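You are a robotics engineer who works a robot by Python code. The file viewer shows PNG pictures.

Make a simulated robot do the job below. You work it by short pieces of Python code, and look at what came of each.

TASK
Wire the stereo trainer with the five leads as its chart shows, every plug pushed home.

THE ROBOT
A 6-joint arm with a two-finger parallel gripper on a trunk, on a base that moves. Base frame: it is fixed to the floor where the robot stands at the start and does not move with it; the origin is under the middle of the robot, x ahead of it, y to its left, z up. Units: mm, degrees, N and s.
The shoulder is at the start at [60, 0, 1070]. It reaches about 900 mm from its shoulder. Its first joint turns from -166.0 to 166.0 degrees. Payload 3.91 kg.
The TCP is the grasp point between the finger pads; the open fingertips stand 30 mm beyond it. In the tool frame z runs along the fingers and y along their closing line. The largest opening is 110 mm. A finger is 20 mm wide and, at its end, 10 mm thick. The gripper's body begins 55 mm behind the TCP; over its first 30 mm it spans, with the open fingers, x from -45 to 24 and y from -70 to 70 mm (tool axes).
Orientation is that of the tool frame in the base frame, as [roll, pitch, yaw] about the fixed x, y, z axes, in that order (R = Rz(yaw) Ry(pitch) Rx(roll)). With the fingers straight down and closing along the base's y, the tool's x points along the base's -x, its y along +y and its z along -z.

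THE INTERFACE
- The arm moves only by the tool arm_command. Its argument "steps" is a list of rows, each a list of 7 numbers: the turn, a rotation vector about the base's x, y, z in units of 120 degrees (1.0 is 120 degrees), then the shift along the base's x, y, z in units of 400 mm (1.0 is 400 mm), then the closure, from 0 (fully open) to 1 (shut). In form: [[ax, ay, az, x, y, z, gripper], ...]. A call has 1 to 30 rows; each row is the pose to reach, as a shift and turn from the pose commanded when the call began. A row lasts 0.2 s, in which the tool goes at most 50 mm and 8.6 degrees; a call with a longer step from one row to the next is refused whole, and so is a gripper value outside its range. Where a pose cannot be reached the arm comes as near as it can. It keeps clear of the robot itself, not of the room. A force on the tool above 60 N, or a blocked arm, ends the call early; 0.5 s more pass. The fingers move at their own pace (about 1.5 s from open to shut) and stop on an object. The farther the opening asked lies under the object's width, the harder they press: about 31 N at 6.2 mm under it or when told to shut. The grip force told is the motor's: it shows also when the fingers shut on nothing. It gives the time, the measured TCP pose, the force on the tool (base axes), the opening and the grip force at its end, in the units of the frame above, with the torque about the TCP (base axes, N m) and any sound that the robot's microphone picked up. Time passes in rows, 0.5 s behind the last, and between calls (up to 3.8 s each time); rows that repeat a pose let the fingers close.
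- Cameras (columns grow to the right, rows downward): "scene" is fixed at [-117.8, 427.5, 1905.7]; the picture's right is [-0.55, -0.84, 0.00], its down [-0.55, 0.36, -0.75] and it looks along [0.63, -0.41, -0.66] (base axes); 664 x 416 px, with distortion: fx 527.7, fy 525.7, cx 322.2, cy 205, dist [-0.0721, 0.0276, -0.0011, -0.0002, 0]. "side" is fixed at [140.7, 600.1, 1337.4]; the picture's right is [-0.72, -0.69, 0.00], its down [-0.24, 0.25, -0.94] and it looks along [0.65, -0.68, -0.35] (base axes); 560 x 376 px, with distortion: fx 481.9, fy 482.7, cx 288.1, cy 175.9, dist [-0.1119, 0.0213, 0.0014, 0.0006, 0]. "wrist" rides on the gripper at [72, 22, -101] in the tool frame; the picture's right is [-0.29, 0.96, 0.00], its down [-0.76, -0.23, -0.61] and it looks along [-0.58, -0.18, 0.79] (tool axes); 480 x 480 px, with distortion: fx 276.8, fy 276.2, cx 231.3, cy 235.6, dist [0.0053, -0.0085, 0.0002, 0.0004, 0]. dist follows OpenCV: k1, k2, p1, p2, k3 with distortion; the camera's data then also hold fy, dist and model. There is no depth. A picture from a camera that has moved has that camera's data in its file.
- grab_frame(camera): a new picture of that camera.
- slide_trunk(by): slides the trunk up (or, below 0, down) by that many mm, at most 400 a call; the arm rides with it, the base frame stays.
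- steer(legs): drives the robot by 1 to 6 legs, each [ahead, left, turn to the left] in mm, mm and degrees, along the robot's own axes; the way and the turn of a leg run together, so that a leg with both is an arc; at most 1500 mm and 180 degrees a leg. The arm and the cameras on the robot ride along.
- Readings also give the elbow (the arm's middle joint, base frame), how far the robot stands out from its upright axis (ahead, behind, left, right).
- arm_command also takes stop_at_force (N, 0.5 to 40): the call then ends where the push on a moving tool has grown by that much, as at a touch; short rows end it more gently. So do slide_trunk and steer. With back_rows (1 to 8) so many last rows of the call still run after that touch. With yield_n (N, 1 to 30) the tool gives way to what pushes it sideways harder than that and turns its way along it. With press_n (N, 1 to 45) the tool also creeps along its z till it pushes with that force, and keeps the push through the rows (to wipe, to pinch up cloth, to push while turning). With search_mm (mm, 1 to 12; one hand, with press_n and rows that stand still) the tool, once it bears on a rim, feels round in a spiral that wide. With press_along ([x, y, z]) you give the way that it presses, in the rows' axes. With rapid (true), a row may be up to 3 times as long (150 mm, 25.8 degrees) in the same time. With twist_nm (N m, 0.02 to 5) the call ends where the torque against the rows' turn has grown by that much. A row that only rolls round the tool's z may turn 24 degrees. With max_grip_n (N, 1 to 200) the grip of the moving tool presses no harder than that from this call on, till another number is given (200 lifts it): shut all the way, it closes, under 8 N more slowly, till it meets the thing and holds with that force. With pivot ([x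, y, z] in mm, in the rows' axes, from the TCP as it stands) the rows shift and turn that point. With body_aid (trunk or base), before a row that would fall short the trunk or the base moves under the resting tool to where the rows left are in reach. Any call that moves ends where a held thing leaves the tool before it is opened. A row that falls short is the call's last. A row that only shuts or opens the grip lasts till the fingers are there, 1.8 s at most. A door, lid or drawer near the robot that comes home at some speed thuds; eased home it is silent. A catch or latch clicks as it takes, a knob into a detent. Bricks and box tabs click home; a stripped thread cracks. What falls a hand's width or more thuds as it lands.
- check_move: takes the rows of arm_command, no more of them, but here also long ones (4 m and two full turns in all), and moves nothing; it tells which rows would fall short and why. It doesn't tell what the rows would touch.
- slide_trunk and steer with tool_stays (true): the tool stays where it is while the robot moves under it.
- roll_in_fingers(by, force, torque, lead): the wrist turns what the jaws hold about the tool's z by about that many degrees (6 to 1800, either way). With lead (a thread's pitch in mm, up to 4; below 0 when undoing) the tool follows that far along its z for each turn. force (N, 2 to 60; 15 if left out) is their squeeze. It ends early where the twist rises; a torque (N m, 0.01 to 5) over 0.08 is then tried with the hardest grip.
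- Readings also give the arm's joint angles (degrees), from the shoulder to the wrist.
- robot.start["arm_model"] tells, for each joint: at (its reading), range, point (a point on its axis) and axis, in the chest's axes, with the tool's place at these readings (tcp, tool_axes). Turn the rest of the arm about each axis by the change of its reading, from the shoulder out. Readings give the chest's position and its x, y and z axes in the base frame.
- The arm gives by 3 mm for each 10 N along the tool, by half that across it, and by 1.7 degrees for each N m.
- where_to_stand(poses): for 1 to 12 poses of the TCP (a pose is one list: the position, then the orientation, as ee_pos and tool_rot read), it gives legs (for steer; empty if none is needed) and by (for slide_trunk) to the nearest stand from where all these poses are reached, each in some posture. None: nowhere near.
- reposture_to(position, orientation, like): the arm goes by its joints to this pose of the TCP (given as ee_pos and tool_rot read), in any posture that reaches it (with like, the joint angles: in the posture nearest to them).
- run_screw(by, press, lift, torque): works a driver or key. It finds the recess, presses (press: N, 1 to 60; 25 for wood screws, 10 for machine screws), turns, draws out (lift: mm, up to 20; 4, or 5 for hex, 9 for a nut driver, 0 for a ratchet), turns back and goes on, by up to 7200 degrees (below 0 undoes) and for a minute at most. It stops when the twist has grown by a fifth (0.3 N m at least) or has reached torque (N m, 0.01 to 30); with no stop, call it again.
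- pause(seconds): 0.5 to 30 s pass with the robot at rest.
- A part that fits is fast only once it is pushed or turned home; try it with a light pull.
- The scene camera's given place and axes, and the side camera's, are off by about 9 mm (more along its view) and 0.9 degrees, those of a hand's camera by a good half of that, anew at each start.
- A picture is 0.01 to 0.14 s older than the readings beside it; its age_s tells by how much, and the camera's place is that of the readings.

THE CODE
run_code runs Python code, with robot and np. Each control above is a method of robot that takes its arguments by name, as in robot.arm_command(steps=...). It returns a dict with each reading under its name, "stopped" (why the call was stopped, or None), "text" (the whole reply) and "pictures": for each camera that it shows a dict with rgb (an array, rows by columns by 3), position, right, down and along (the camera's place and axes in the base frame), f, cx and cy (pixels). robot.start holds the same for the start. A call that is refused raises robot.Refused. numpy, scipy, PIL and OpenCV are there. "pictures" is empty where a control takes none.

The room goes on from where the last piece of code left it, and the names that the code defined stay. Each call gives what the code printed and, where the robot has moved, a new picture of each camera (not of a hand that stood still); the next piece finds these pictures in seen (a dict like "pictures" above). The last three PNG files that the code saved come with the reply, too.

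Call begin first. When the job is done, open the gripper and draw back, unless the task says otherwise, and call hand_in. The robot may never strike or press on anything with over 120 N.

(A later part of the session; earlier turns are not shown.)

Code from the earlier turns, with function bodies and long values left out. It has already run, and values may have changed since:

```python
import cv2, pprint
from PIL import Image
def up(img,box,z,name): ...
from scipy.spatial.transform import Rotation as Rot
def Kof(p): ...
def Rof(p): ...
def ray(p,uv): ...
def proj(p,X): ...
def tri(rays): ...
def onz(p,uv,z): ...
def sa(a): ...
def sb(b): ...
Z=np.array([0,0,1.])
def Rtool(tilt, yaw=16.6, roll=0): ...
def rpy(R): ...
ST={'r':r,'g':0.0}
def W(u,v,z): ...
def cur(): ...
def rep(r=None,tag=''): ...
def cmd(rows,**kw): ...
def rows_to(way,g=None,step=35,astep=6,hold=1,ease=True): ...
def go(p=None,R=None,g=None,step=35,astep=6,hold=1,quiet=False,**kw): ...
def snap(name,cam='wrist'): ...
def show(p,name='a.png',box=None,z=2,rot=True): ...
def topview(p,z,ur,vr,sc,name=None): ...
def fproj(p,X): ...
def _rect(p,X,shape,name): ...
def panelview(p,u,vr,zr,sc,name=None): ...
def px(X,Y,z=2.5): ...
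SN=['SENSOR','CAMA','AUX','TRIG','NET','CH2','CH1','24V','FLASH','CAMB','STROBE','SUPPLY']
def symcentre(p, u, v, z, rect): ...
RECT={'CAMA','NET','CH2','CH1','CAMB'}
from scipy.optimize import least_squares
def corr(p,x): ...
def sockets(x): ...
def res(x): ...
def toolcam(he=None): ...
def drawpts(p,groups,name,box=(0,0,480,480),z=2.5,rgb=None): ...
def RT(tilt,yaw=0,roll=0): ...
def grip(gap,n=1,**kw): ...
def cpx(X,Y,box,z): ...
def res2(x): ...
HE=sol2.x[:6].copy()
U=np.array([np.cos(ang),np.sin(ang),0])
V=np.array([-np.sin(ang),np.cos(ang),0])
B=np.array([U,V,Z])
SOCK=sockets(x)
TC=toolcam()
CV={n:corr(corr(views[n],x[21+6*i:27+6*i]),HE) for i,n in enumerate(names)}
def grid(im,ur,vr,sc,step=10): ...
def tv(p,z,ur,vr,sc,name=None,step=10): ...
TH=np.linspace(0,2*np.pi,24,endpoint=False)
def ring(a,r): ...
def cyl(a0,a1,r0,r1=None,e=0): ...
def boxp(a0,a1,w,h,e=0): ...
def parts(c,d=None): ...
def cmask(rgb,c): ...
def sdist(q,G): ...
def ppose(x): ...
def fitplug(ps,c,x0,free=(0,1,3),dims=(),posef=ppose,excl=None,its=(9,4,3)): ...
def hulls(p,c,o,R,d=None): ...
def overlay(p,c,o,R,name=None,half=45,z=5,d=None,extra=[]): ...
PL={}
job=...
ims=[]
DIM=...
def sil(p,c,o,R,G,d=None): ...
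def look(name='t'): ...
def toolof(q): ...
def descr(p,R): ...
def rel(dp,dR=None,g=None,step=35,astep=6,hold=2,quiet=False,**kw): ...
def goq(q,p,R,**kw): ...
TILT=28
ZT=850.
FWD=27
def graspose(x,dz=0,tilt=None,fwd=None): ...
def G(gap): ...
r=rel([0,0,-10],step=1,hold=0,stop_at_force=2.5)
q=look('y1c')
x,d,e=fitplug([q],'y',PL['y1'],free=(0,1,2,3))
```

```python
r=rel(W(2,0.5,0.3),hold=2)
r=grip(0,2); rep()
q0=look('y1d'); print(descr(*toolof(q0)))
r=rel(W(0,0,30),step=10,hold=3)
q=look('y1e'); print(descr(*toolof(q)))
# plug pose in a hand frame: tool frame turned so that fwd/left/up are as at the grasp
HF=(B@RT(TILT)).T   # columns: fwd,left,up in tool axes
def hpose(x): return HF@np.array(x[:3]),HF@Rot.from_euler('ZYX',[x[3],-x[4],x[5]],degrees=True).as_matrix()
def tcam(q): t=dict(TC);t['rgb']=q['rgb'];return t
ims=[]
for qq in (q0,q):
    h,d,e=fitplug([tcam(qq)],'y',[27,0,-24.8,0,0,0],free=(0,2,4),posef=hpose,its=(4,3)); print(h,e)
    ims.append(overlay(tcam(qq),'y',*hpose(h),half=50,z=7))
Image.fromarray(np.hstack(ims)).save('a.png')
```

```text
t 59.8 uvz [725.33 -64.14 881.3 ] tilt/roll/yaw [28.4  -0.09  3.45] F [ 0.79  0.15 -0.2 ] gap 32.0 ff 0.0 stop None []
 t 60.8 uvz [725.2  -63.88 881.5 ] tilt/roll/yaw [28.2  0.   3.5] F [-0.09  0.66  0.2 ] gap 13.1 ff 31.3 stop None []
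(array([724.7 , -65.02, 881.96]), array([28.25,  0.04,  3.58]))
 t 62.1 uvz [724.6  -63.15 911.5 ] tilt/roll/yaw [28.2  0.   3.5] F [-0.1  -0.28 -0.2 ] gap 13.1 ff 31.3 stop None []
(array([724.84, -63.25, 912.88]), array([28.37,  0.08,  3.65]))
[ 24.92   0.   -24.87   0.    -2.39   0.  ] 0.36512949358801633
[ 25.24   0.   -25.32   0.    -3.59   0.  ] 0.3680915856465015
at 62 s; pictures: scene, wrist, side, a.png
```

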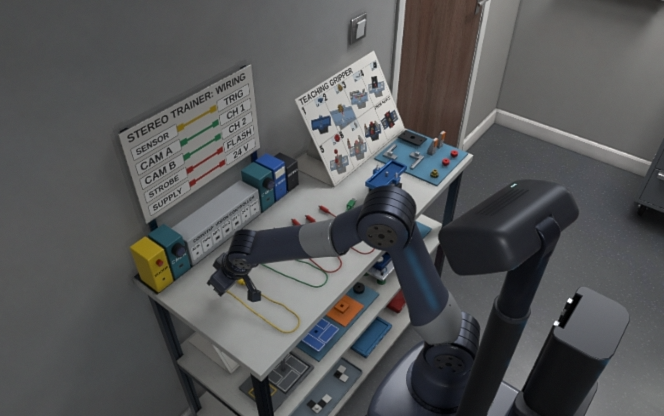

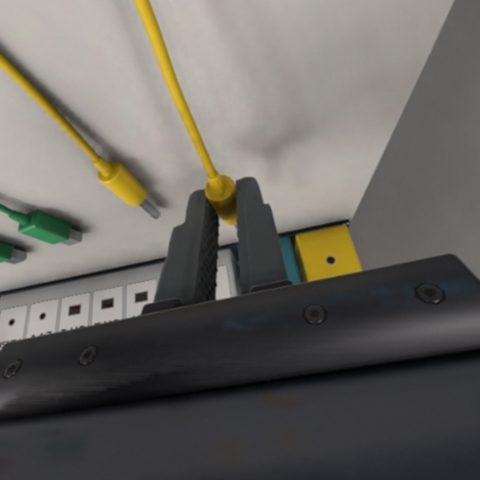

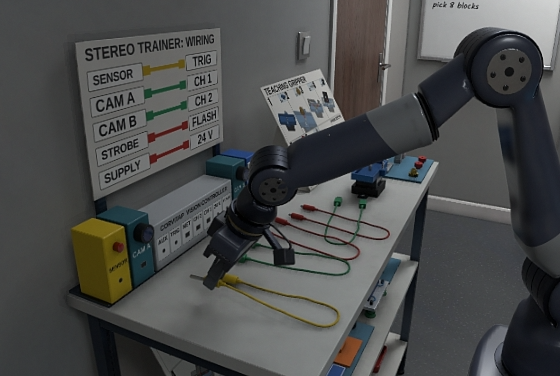

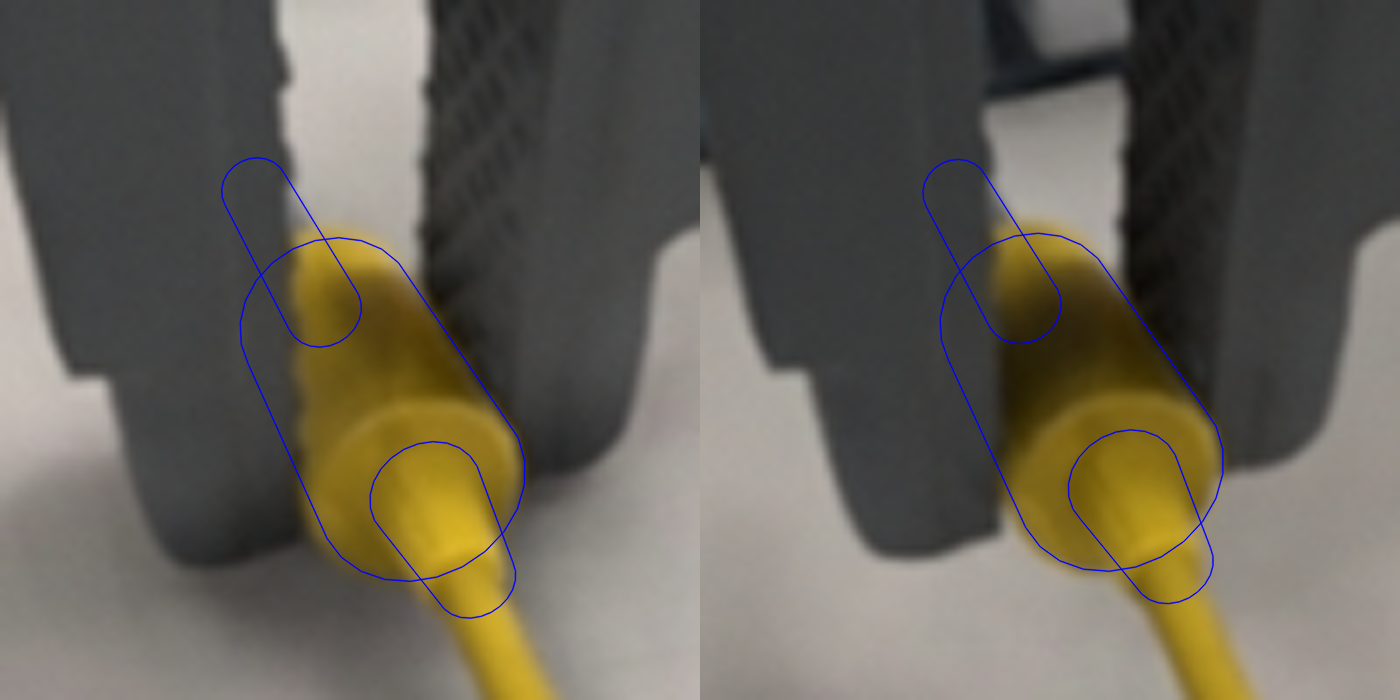

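```python
def fingermask(gap,both=False,grow=1.5):
    m=np.zeros((480,480),np.uint8)
    for sg in ((1,-1) if both else (1,)):
        y0=gap/2+.3
        for zr,th in(((-60,16),17),((16,30),11.5)):
            P=np.array([[a,sg*b,c] for a in(-10,10) for b in(y0,y0+th) for c in zr],float)
            cv2.fillConvexPoly(m,np.round(cv2.convexHull(fproj(TC,P).astype(np.float32))[:,0]*16).astype(np.int32),1,8,4)
    k=int(grow*2)+1
    return cv2.dilate(m,np.ones((k,k),np.uint8))>0
def inhand(q,c,h0,free=(0,1,2,4)):
    ex=fingermask(ST['r']['finger_gap'])
    h,d,e=fitplug([tcam(q)],c,h0,free=free,posef=hpose,its=(5,3,3),excl=[ex]); print('inhand',h,round(e,3)); return h
ims=[]
for qq,fr in ((q0,(0,1,2,4)),(q,(0,1,2,4)),(q,(0,1,2))):
    h=inhand(qq,'y',[27,0,-24.8,0,-.5,0],fr)
    ims.append(overlay(tcam(qq),'y',*hpose(h),half=40,z=6))
Image.fromarray(np.hstack(ims)).save('a.png')
yy,xx=np.mgrid[:480,:480]
e0=fproj(TC,np.array([[24,-70,-55],[24,70,-55.]]))
print(e0)
BODY=(yy>np.interp(xx,[0,480],[338,248])-4)
def refine(q,gap=None,skip=(),verbose=True):
    gap=ST['r']['finger_gap'] if gap is None else gap
    ex=fingermask(gap,True,2)|BODY
    cm=np.zeros((480,480),bool)
    ob=[]
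    for k in SN:
        if k in skip or k in PLUGGED: continue
        S=B@SOCK[k];a,b=(9,7.5) if k in RECT else (6.5,6.5)
        c=fproj(q,np.array([W(S[0],S[1]+i*a,S[2]+j*b) for i in(-1,0,1) for j in(-1,0,1)]))
        if c.min()<2 or c.max()>477 or ((SOCK[k]-q['position'])@q['along'])<20: continue
        if ex[c[:,1].astype(int),c[:,0].astype(int)].any(): continue
        v,z=S[1:]
        for it in range(2): v,z=symcentre(q,S[0],v,z,k in RECT)
        if max(abs(v-S[1]),abs(z-S[2]))>2.6: continue
        ob.append((k,fproj(q,W(S[0],v,z)[None])[0],(round(v-S[1],2),round(z-S[2],2))))
    if not ob: print('no sockets'); return q
    f=lambda x:np.concatenate([(fproj(corr(q,x),SOCK[k][None])[0]-o)/.15 for k,o,_ in ob]+[x/np.array([.7,.7,.7,.08,.08,.08])])
    so=least_squares(f,np.zeros(6),loss='soft_l1');q2=corr(q,so.x)
    if verbose: print('refine',[(k,float(d[0]),float(d[1])) for k,_,d in ob],'shift',B@(q2['position']-q['position']),'res',np.abs(so.fun[:-6]).max().round(1)*.15)
    return q2
PLUGGED=set()
print(descr(*toolof(refine(q))))
print(descr(*toolof(refine(CV['y1a'],32))))
```

```text
inhand [ 21.64   1.11 -22.75   0.    -4.29   0.  ] 0.132
inhand [ 22.8    0.98 -23.57   0.    -5.21   0.  ] 0.133
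inhand [ 28.15  -0.45 -26.11   0.    -0.5    0.  ] 0.17
[[-39.35 346.24]
 [531.16 229.95]]
refine [('SENSOR', 0.37, 0.96), ('CH2', 0.66, 1.0), ('CH1', 0.79, 0.95), ('24V', 0.72, 1.02), ('FLASH', 0.74, 1.07)] shift [-0.26 -0.45 -0.69] res 0.09
(array([724.55, -63.69, 912.11]), array([28.33,  0.1 ,  3.64]))
refine [('AUX', -0.83, -0.35), ('24V', 0.29, -0.0), ('FLASH', 0.54, 0.15)] shift [-1.2   1.1   0.67] res 0.09
(array([726.09, -62.35, 907.69]), array([28.04, -0.13,  3.14]))
at 62 s; pictures: a.png
```

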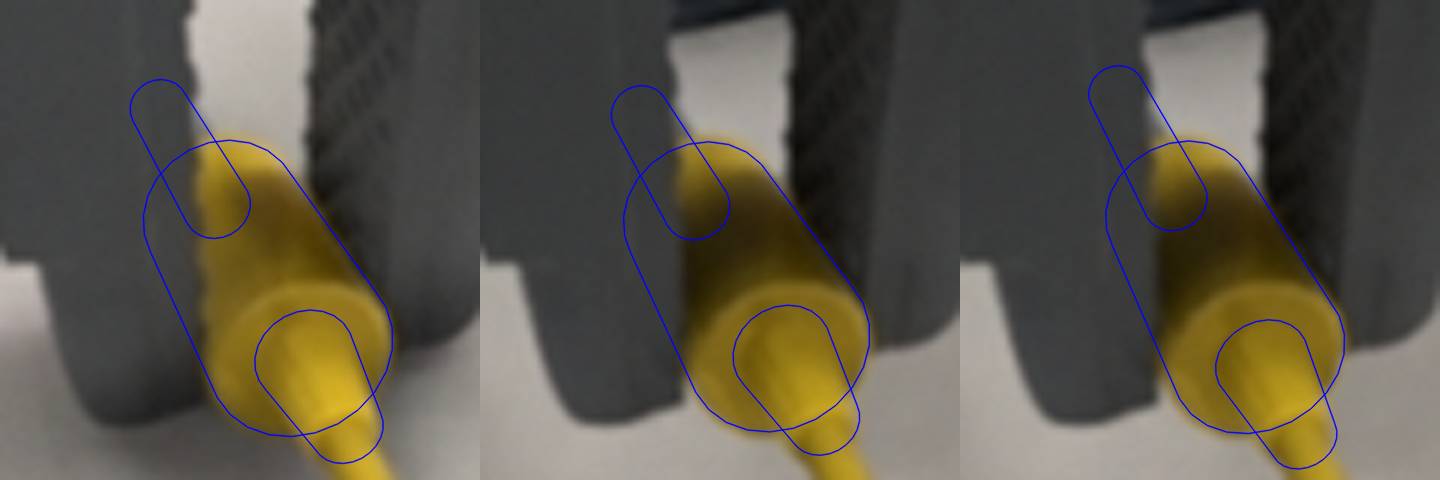

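```python
def tcp_for(h,o,Rp):
    oh,Rh=hpose(h); R=Rp@Rh.T; return o-R@oh,R
def sockpose(k,c,h,back,dv=0,dz=0):
    # back: distance of the body's front face from the panel
    return tcp_for(h,SOCK[k]-U*back+V*dv+Z*dz,B.T)
def plugworld(q,h):
    p,R=toolof(q);oh,Rh=hpose(h); return p+R@oh,R@Rh
def tiperr(q,h,c,k):
    o,R=plugworld(q,h);e=B@(o+R[:,0]*DIM[c]['pl']-SOCK[k]);a=B@R[:,0]
    print('tip-socket',e,'yaw,pitch,roll',np.degrees([a[1],a[2],(B@R[:,1])[2]])); return e
H=np.array([27,0,-25.3,0,-1,0.])
r=go(*sockpose('SENSOR','y',H,40),step=20,hold=3)
q=refine(look('i1')); tiperr(q,H,'y','SENSOR')
r=goq(q,*sockpose('SENSOR','y',H,36),hold=3)
q=refine(look('i2')); tiperr(q,H,'y','SENSOR')
overlay(q,'y',*plugworld(q,H),'a.png',half=70,z=6,extra=[([SOCK['SENSOR']],(255,0,0),None)])
sd=snap('sd1','side'); show(sd,'b.png',(70,220,210,330),8,False)
```

```text
t 64.0 uvz [806.65   8.95 912.8 ] tilt/roll/yaw [29.2   0.35 -0.11] F [-0.32 -0.63 -0.4 ] gap 13.1 ff 31.1 stop None []
refine [('AUX', 1.48, 0.9), ('TRIG', 1.98, 0.96), ('NET', 2.37, 1.02)] shift [-1.33 -0.12 -0.18] res 0.09
tip-socket [-9.36 -0.5  -1.31] yaw,pitch,roll [-0.12  0.25  0.22]
 t 64.9 uvz [812.09   8.79 916.6 ] tilt/roll/yaw [28.6  0.  -0. ] F [0.57 0.44 0.7 ] gap 13.1 ff 30.9 stop None []
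refine [('AUX', 0.07, 0.23), ('TRIG', 0.35, 0.23), ('NET', 0.51, 0.22)] shift [-0.53  0.4   0.04] res 0.12
tip-socket [-5.56 -0.58  1.51] yaw,pitch,roll [-0.1  -0.26 -0.04]
at 65 s; pictures: scene, wrist, side, a.png, b.png
```

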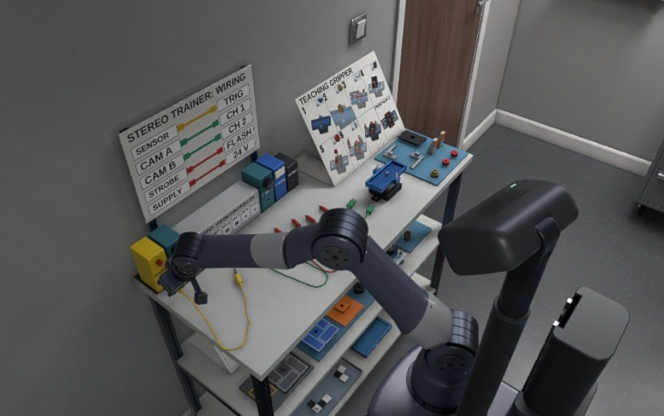

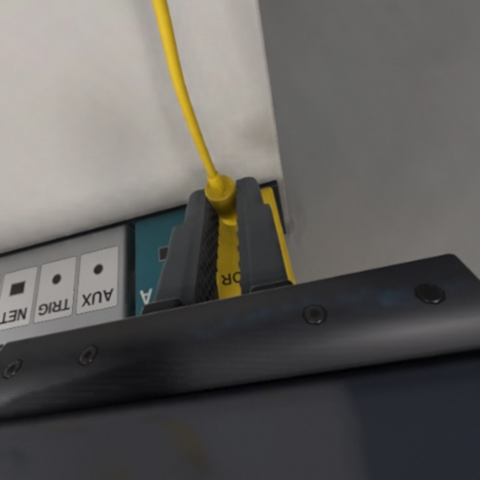

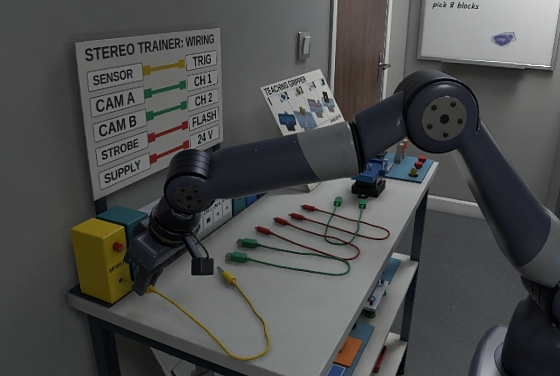

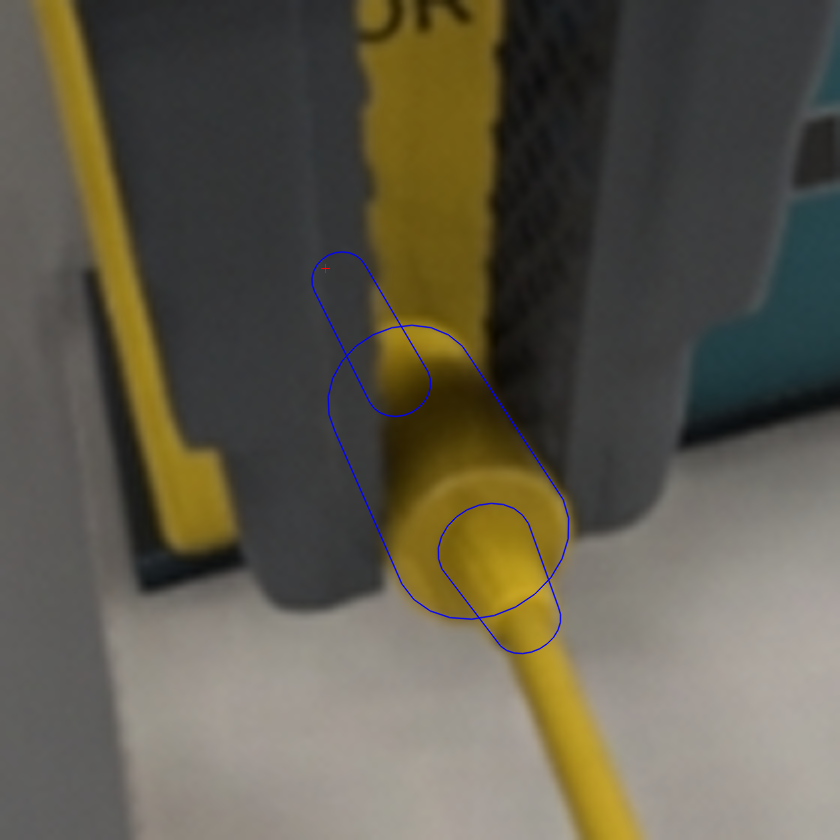

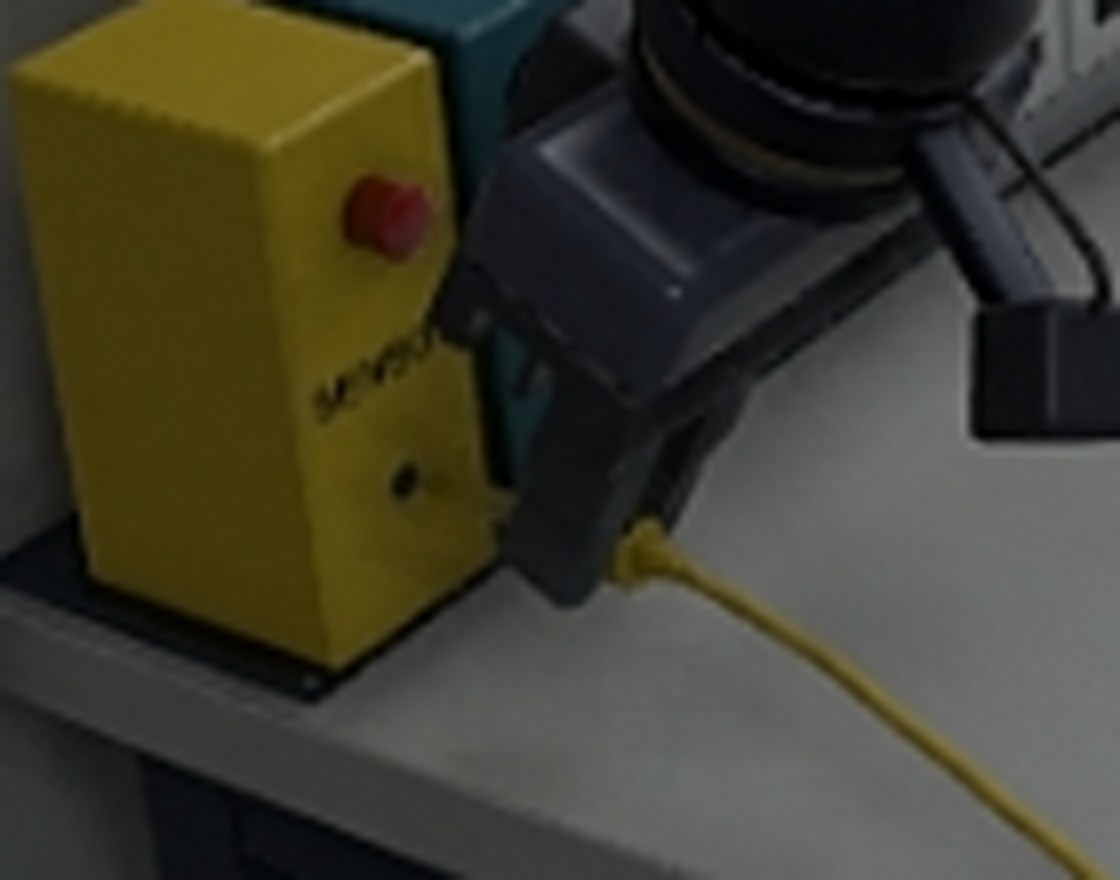

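```python
r=rel(W(2,0.6,-1.5),hold=3)
q=refine(look('i3')); tiperr(q,H,'y','SENSOR')
r=rel(W(14,0,0),step=1.5,hold=0,stop_at_force=4)
q=refine(look('i4')); tiperr(q,H,'y','SENSOR')
sd=snap('sd1','side'); show(sd,'b.png',(70,220,210,330),8,False)
```

```text
t 65.8 uvz [813.52   9.89 914.8 ] tilt/roll/yaw [28.6  0.  -0. ] F [-0.66  0.86  0.1 ] gap 13.1 ff 30.7 stop None []
refine [('AUX', 0.99, 1.59), ('TRIG', 1.42, 1.54)] shift [-1.08  0.08 -0.93] res 0.09
tip-socket [-3.12  0.19 -0.71] yaw,pitch,roll [-0.12 -0.27  0.  ]
 t 68.1 uvz [827.81   8.44 915.3 ] tilt/roll/yaw [28.6  -0.09 -0.35] F [-1.55 -0.53 -1.1 ] gap 13.1 ff 31.1 stop None []
refine [('AUX', -0.0, 0.58), ('TRIG', 0.23, 0.67)] shift [-0.3   0.27 -0.35] res 0.075
tip-socket [10.46 -0.59 -0.94] yaw,pitch,roll [-0.25 -0.37 -0.22]
at 68 s; pictures: scene, wrist, side, b.png
```

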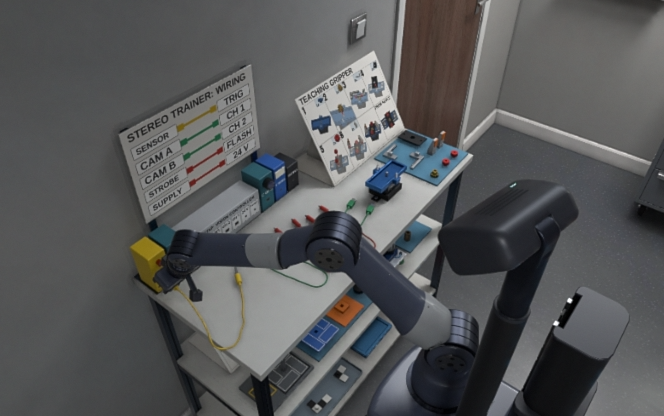

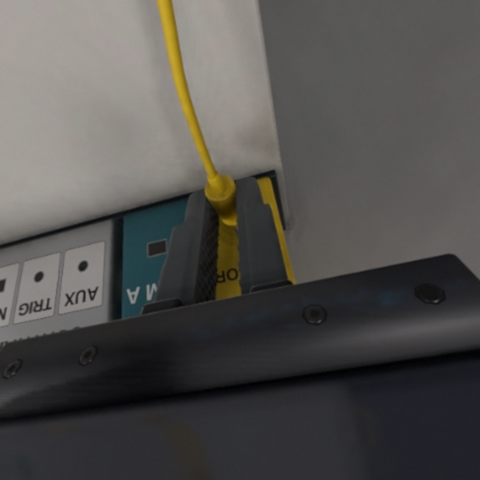

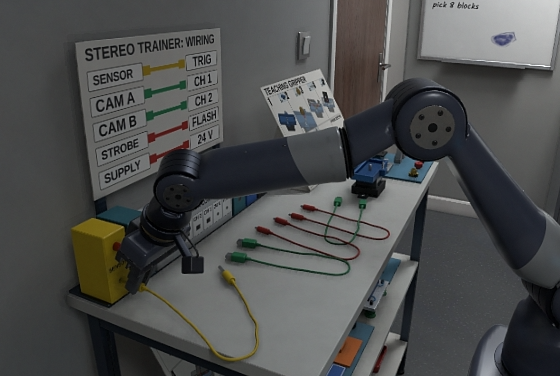

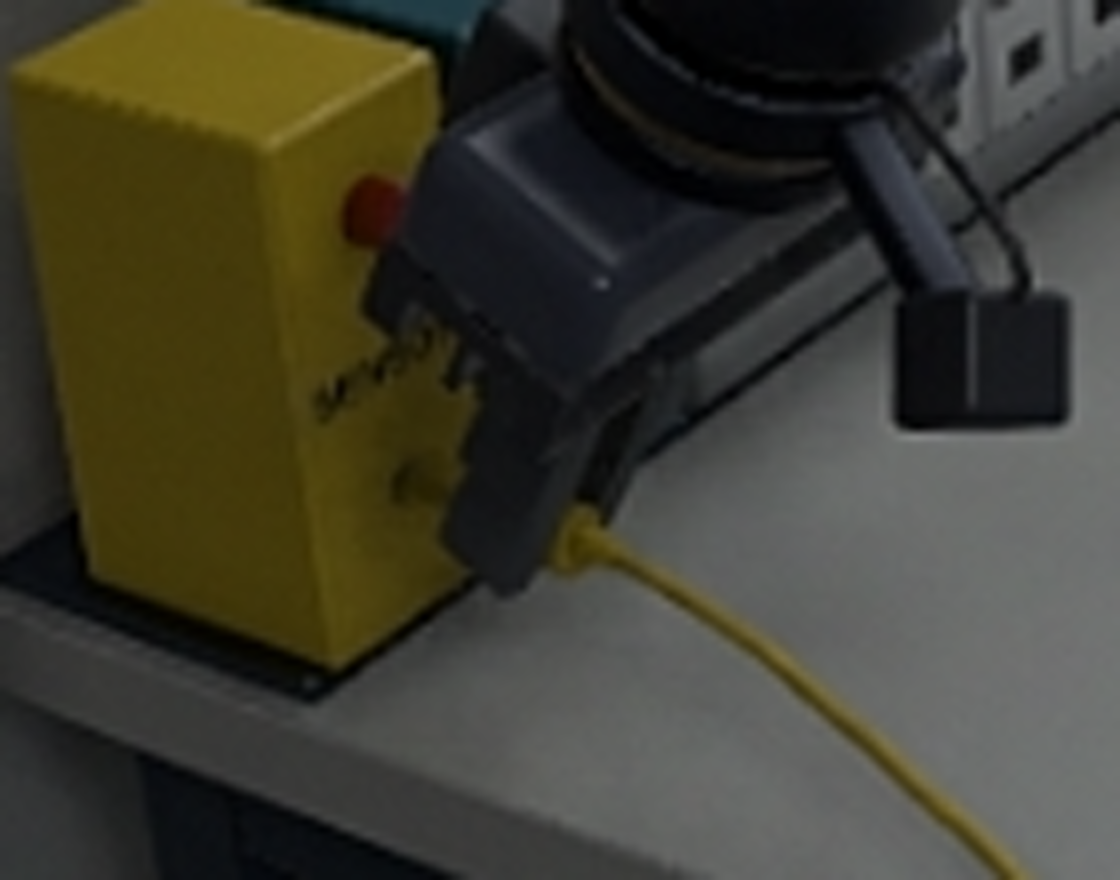

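```python
r=rel(W(14,0,0),step=1.5,hold=0,stop_at_force=8)
q=refine(look('i5')); e=tiperr(q,H,'y','SENSOR')
r=rel(W(30-e[0]+3,0,0),step=1,hold=0,stop_at_force=15); print(r['text'])
q=refine(look('i6')); e=tiperr(q,H,'y','SENSOR')
overlay(q,'y',*plugworld(q,H),'a.png',half=70,z=6,extra=[([SOCK['SENSOR']],(255,0,0),None)])
sd=snap('sd1','side'); show(sd,'b.png',(70,220,210,330),8,False)
```

```text
t 70.7 uvz [837.23   8.84 914.7 ] tilt/roll/yaw [28.6  -0.09 -0.25] F [-1.33 -1.13  0.1 ] gap 13.1 ff 30.7 stop stopped in row 10: the force on the tool changed by as much as was asked; the commanded pose now lies on the row's line, as far along as the tool got []
refine [('AUX', 0.48, 0.53), ('TRIG', 0.97, 0.49)] shift [-0.8   0.35 -0.03] res 0.15
tip-socket [20.59 -1.1  -0.89] yaw,pitch,roll [-0.15 -0.37 -0.03]
 t 73.8 uvz [846.85   9.49 914.6 ] tilt/roll/yaw [28.2  -0.18 -0.29] F [-9.02 -2.33 -1.  ] gap 13.1 ff 31.0 stop None ['heard: snap']
time_s: 73.8
ee_pos: [799.1, 280.5, 914.6]
tool_rot: [-179.8, 28.2, -161.5]
force: [-7.8, -5.1, -1.0]
torque: [-0.12, 0.2, -0.13]
finger_gap: 13.1
finger_force: 31.0
joint angles: [-26.3, 54.1, 0.0, 43.5, -13.7, 57.1, 29.6]
elbow: [467.8, 23.2, 1171.3]
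joints allow a turn about the tool's z of: [140.0, -200.0]
trunk travel left (down, up): [-373.0, 217.0]
robot x, y, heading: [208.8, -181.4, 16.8]
stands out: [724.0, 296.0, 328.0, 296.0]
chest position: [206.2, -181.3, 932.9]
chest axes: [[0.9573, 0.289, -0.0004], [-0.289, 0.9573, -0.0009], [0.0001, 0.0009, 1.0]]
heard: snap
refine [('CAMA', -0.99, -0.32), ('AUX', -0.64, -0.33), ('TRIG', -0.39, -0.35)] shift [-0.69  1.42  0.69] res 0.06
tip-socket [30.03 -0.31 -0.6 ] yaw,pitch,roll [-0.32 -0.77 -0.17]
at 74 s; pictures: scene, wrist, side, a.png, b.png
```

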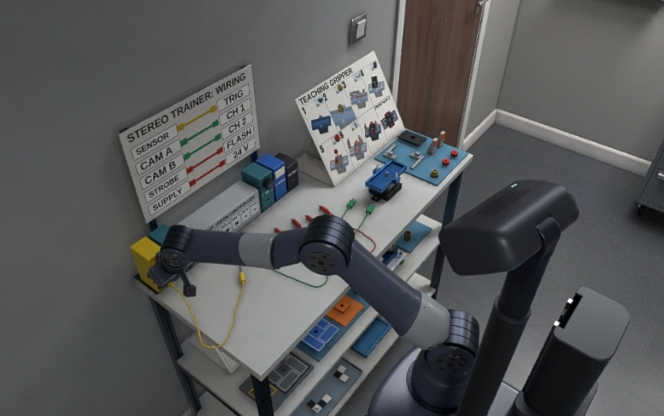

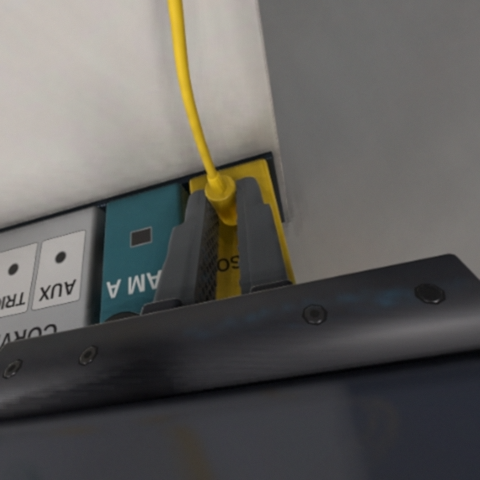

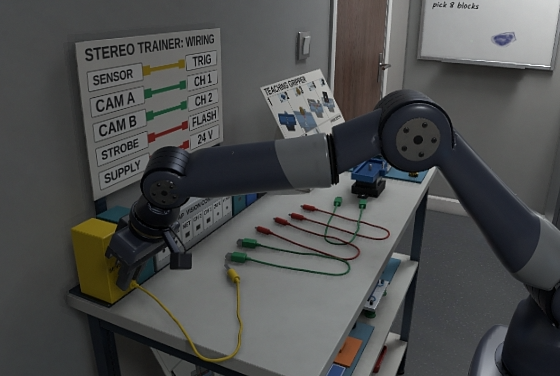

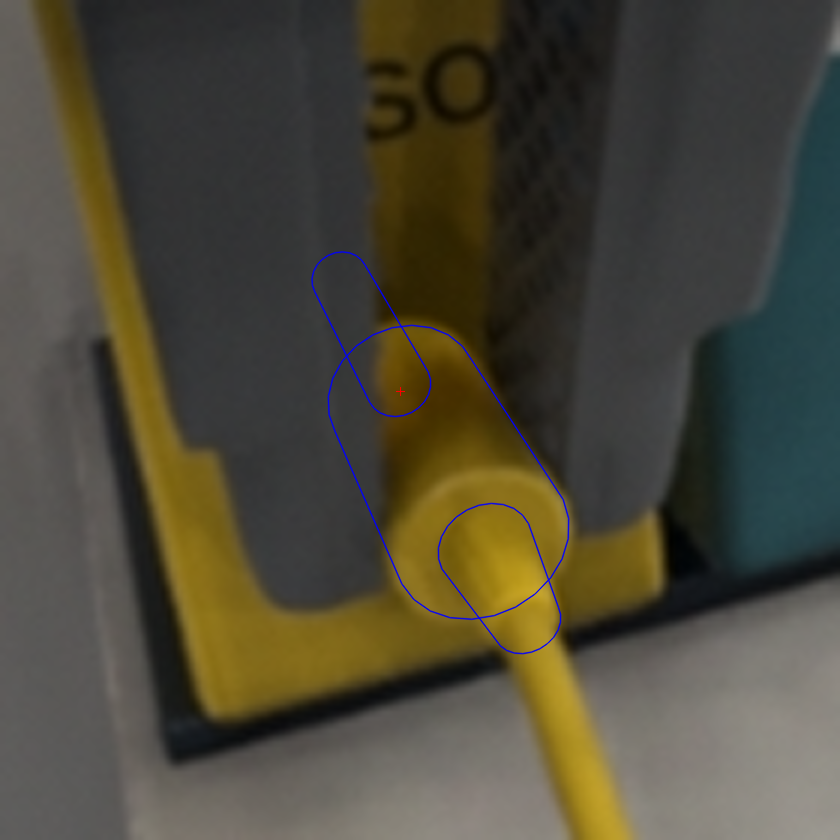

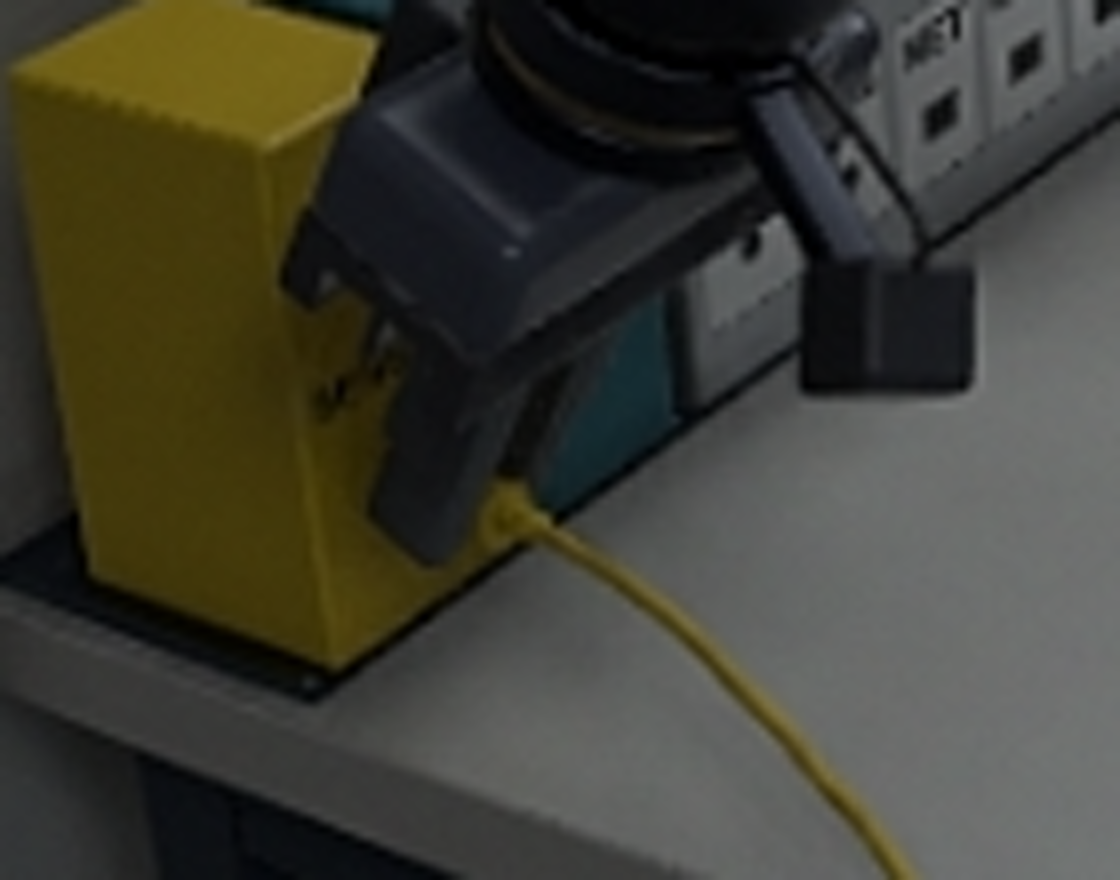

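```python
r=rel(W(1.5,0,0),step=.5,hold=2)
q=refine(look('i7')); e=tiperr(q,H,'y','SENSOR')
r=rel(W(-3,0,0),step=1,hold=2)
r=grip(24,2); rep()
r=rel(W(-12,0,25),step=8,hold=1)
r=go(W(790,-10,950),RT(20),g=G(60),hold=3)
PLUGGED.add('SENSOR')
q=refine(look('j1'))
x=np.array([*(B@SOCK['SENSOR']),0,0,0]); overlay(q,'y',*ppose(x),'a.png',half=70,z=6)
sd=snap('sd1','side'); show(sd,'b.png',(70,220,210,330),8,False)
```

```text
t 75.5 uvz [849.09   9.26 914.  ] tilt/roll/yaw [28.2  -0.18 -0.29] F [-10.32  -2.42  -0.9 ] gap 13.1 ff 31.3 stop None []
refine [('CAMA', 1.25, 1.31), ('AUX', 1.72, 1.26)] shift [-0.97 -0.54 -0.65] res 0.045
tip-socket [30.87 -0.32 -0.57] yaw,pitch,roll [-0.33 -0.81 -0.13]
 t 76.8 uvz [849.     9.29 913.8 ] tilt/roll/yaw [28.5  -0.18 -0.3 ] F [-3.21 -3.87  0.2 ] gap 13.1 ff 31.2 stop None []
 t 78.0 uvz [847.45  10.34 913.2 ] tilt/roll/yaw [28.3  -0.35 -0.39] F [-0.79 -0.79 -0.7 ] gap 24.4 ff 0.1 stop None []
 t 79.2 uvz [837.17   9.28 940.6 ] tilt/roll/yaw [28.7  -0.09  0.15] F [-0.63  0.    0.2 ] gap 24.4 ff 0.0 stop None []
 t 80.3 uvz [789.41  -7.07 948.5 ] tilt/roll/yaw [20.   -0.19 -0.07] F [ 0.73 -0.35  0.  ] gap 60.5 ff 0.0 stop None []
refine [('CAMA', -0.68, -0.15), ('NET', -0.47, -0.1), ('CH2', -0.39, -0.07)] shift [-0.21  0.71  0.28] res 0.045
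at 80 s; pictures: scene, wrist, side, a.png, b.png
```

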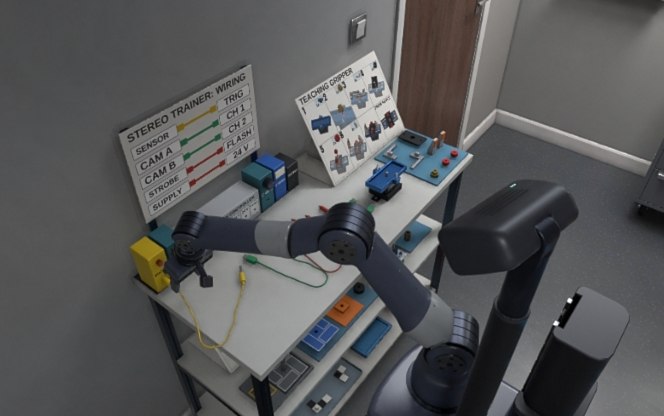

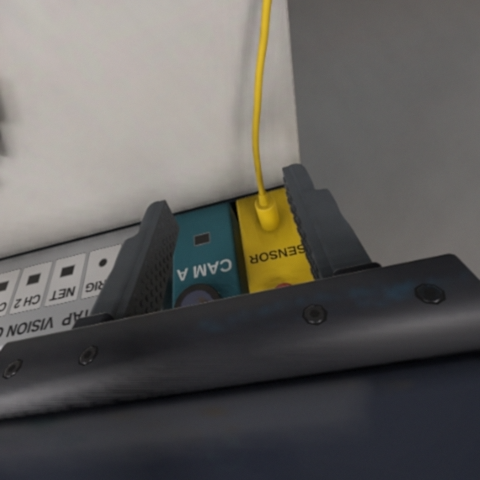

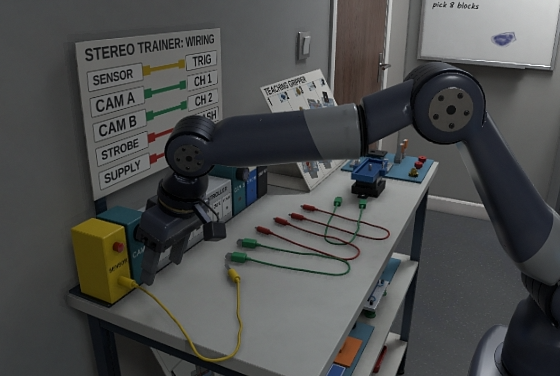

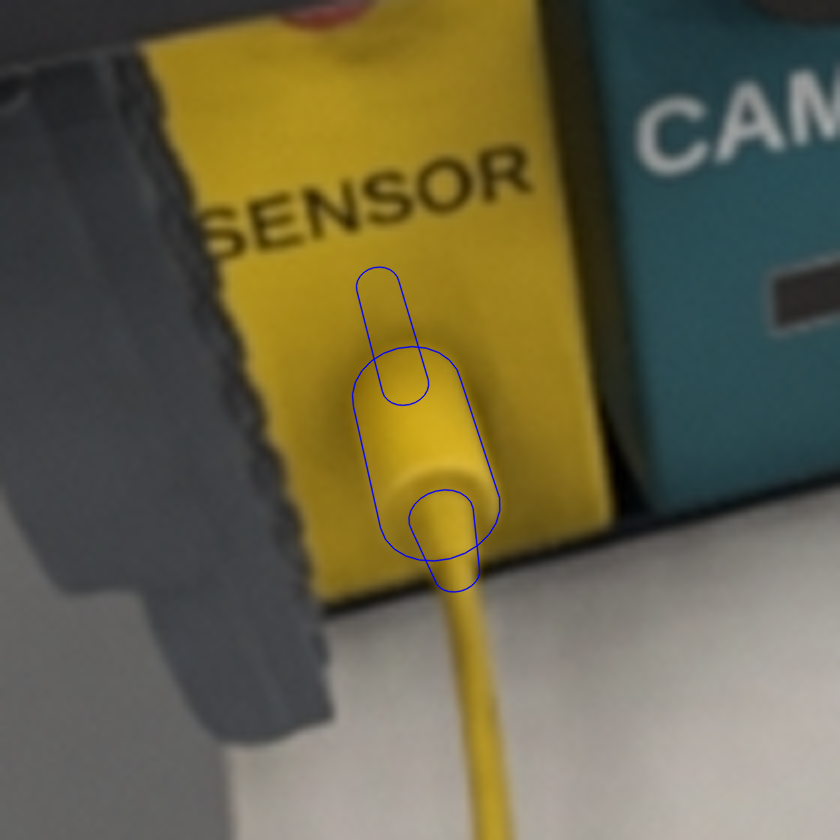

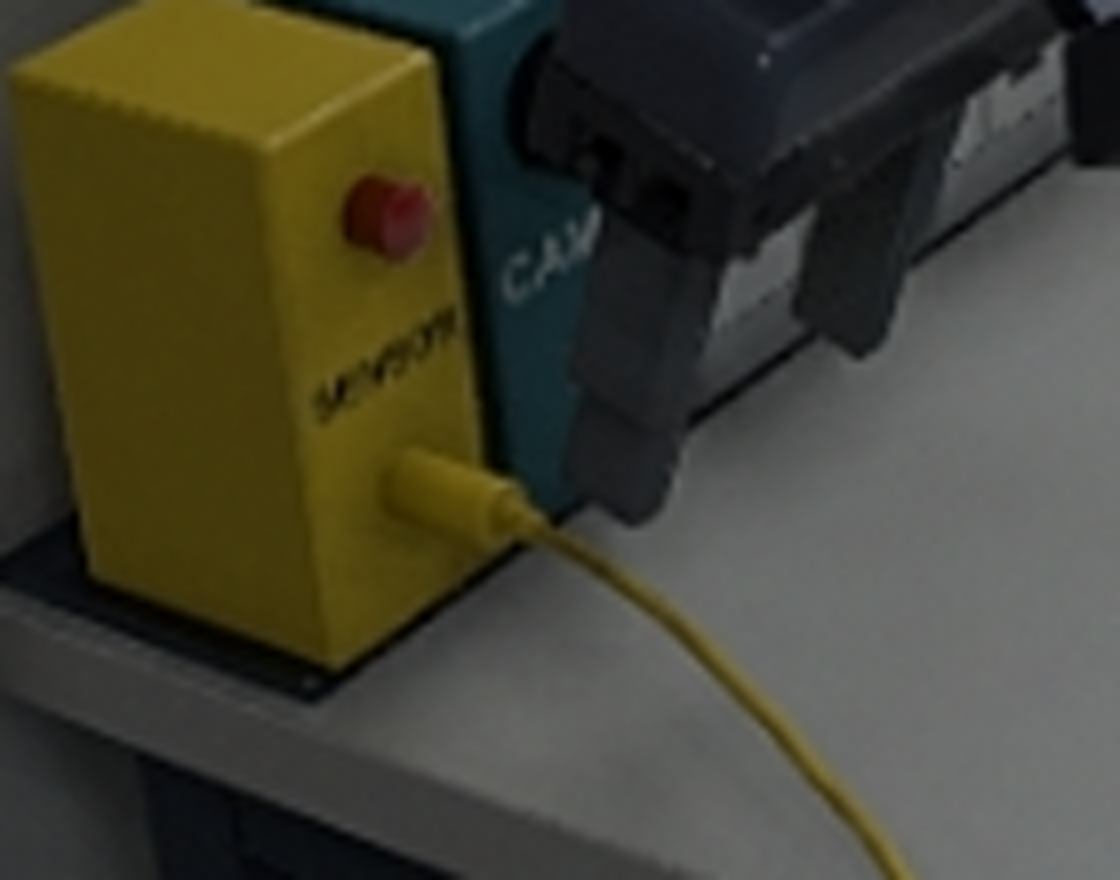

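```python
r=go(W(795,-10,965),RT(-5),g=0,hold=4)
q=refine(look('j2'))
overlay(q,'y',*ppose(x),'a.png',half=50,z=8)
show(q,'b.png',(220,190,320,290),8)
r=go(W(760,-130,960),RT(5),g=0,hold=3)
q=refine(look('j3'))
tv(q,857.3,(660,850),(-290,-40),5,'c.png');
```

```text
t 82.2 uvz [795.67 -12.57 965.9 ] tilt/roll/yaw [-4.5  0.  -0. ] F [0.6  0.53 0.3 ] gap 109.8 ff 0.0 stop None []
refine [('CAMA', 0.01, -0.32), ('AUX', 0.13, -0.23)] shift [-0.04 -0.01  0.29] res 0.045
 t 83.8 uvz [ 758.15 -133.1   960.2 ] tilt/roll/yaw [ 4.8  0.  -0.1] F [-0.79  0.48 -0.2 ] gap 109.8 ff 0.0 stop None []
refine [('AUX', -1.06, -1.04), ('TRIG', -1.33, -1.08), ('NET', -1.58, -1.19), ('CH2', -1.79, -1.28), ('CH1', -2.08, -1.39)] shift [0.95 0.96 0.12] res 0.06
at 84 s; pictures: scene, wrist, side, a.png, b.png, c.png
```

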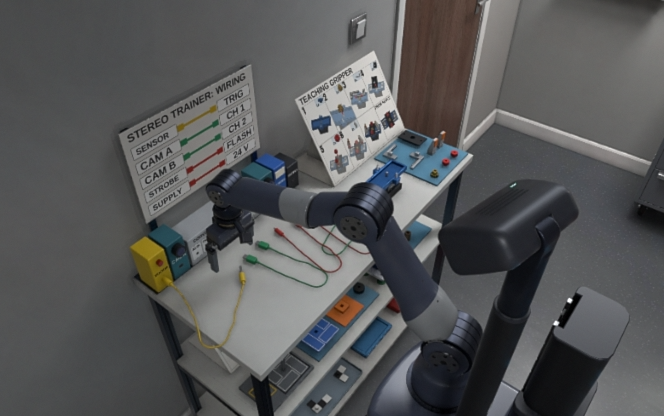

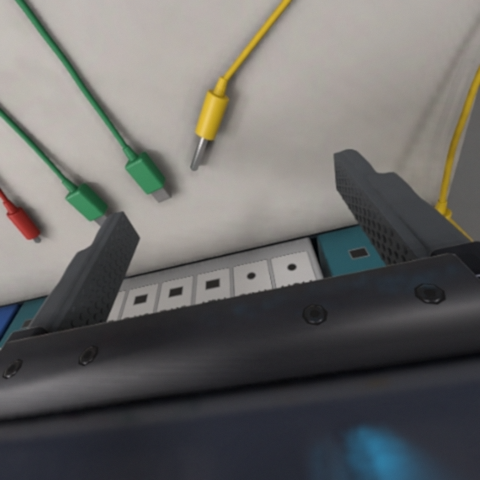

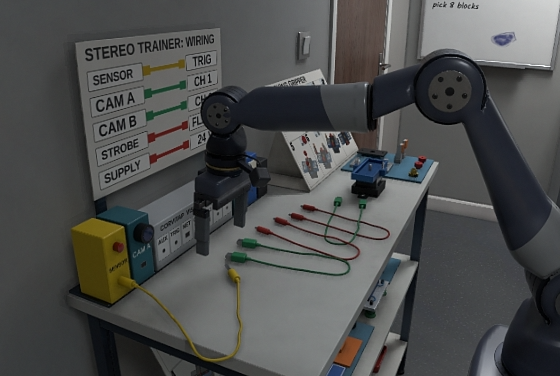

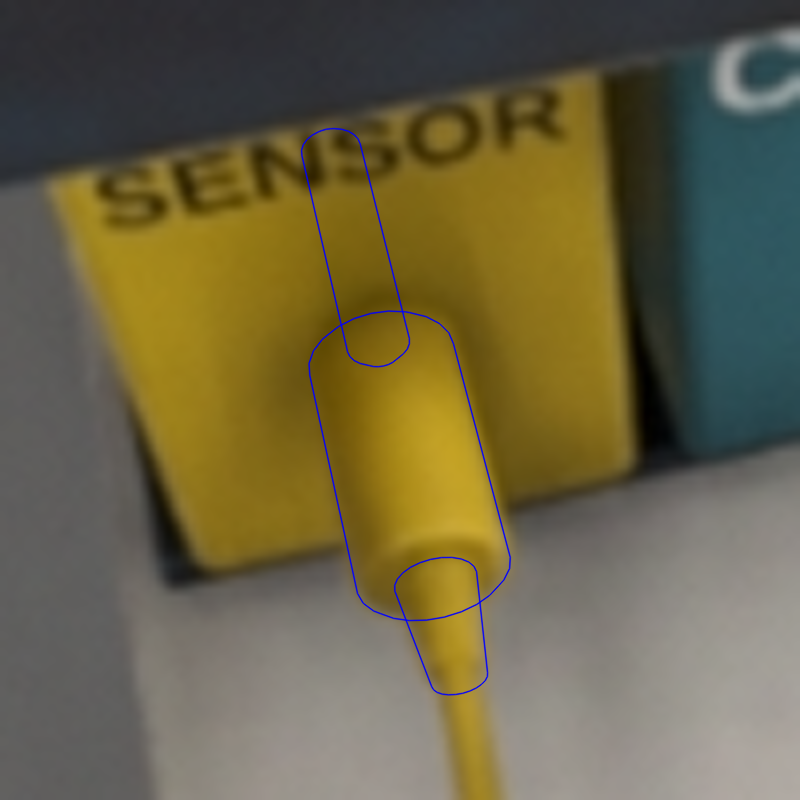

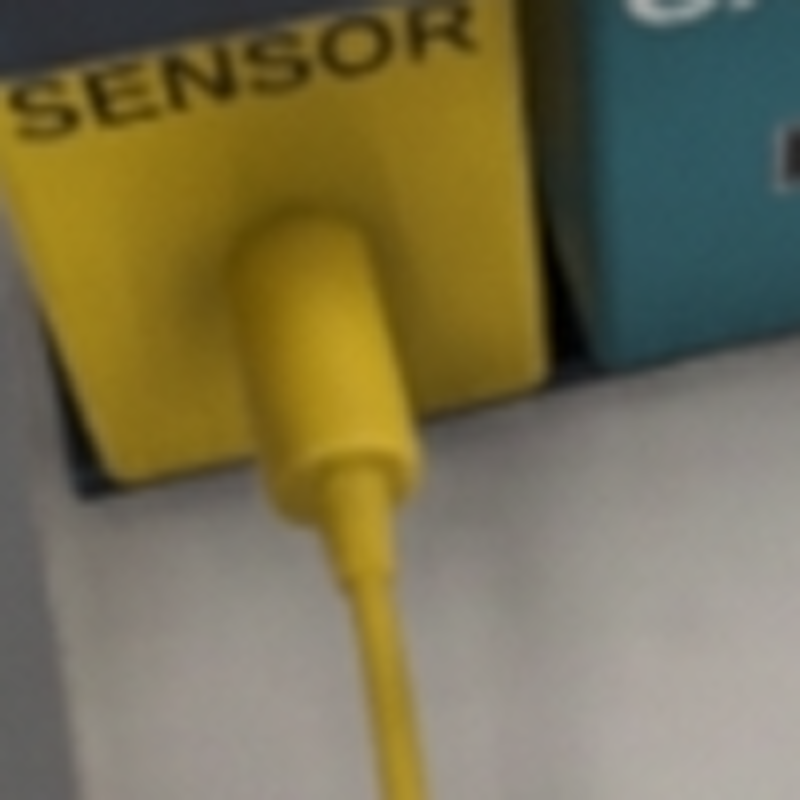

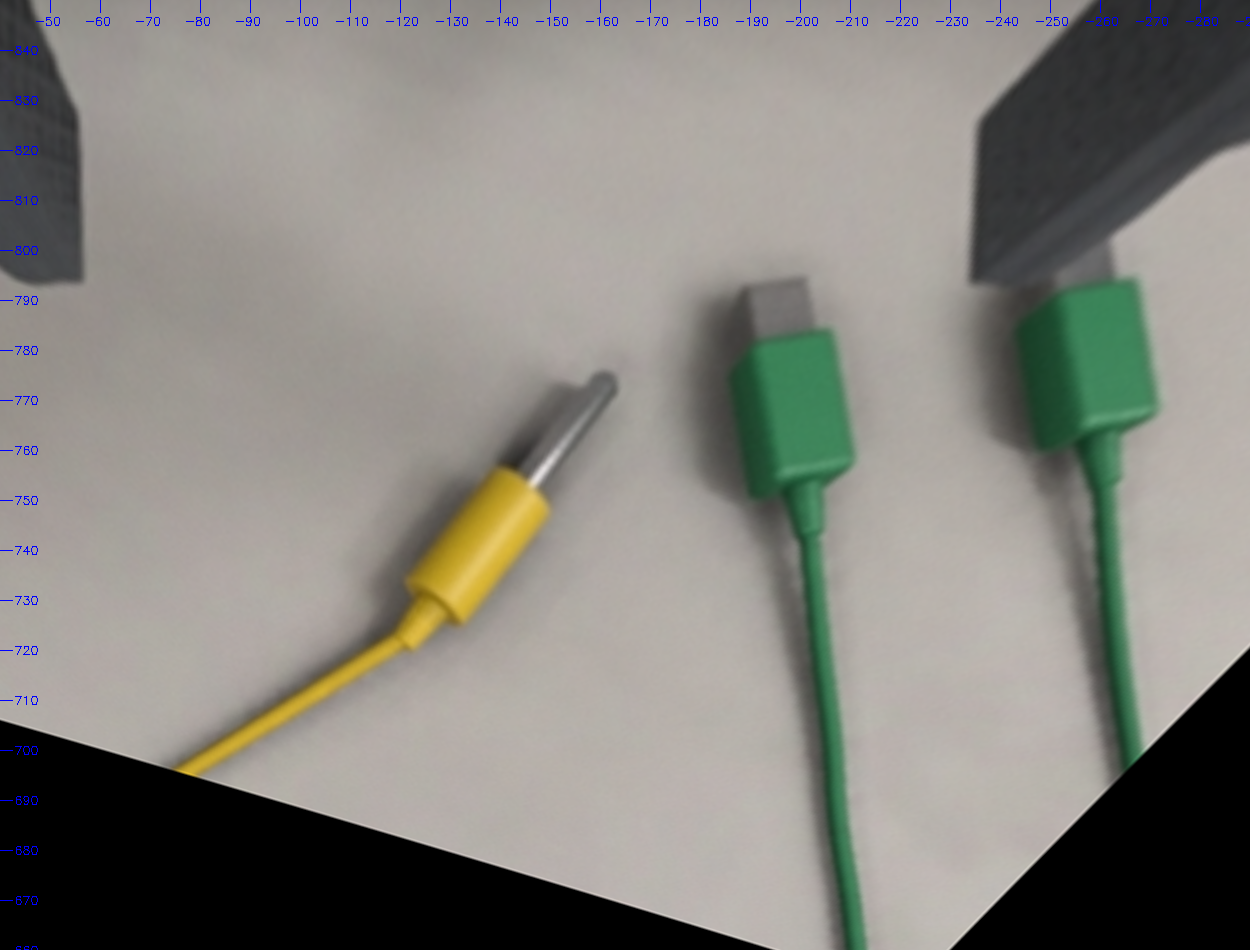

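```python
ZAX={'y':857.3,'r':856.1,'g':856.6}
def pregrasp(key,c,q,x0,gap=30,high=60,free=(0,1,3)):
    x,d,e=fitplug([q],c,[x0[0],x0[1],ZAX[c],x0[2],0,0],free=free); print('far',x,round(e,3))
    r=go(*graspose(x,high),g=G(gap),quiet=True)
    r=go(*graspose(x,22),hold=4)
    if r['stopped']: return
    q=look(key+'a'); print(descr(*toolof(q)))
    x,d,e=fitplug([q],c,x,free=free,excl=[fingermask(gap,True)]); print('near',x,round(e,3)); PL[key]=x
    overlay(q,c,*ppose(x),'a.png',half=90,z=5); return q
q=pregrasp('y2','y',q,(750,-144,-36))
print(ST['r']['joint angles'])
```

```text
far [ 751.5  -143.96  857.3   -38.15    0.      0.  ] 0.08
 t 87.2 uvz [ 728.51 -128.98  905.4 ] tilt/roll/yaw [ 28.     0.35 -38.41] F [ 0.6  -0.41 -0.6 ] gap 29.4 ff 0.0 stop None []
(array([ 729.23, -128.93,  906.04]), array([ 27.84,   0.41, -38.42]))
near [ 752.22 -144.01  857.3   -38.86    0.      0.  ] 0.082
[-22.4, 35.6, 0.0, 77.3, -28.9, 55.2, 73.3]
at 87 s; pictures: scene, wrist, side, a.png
```

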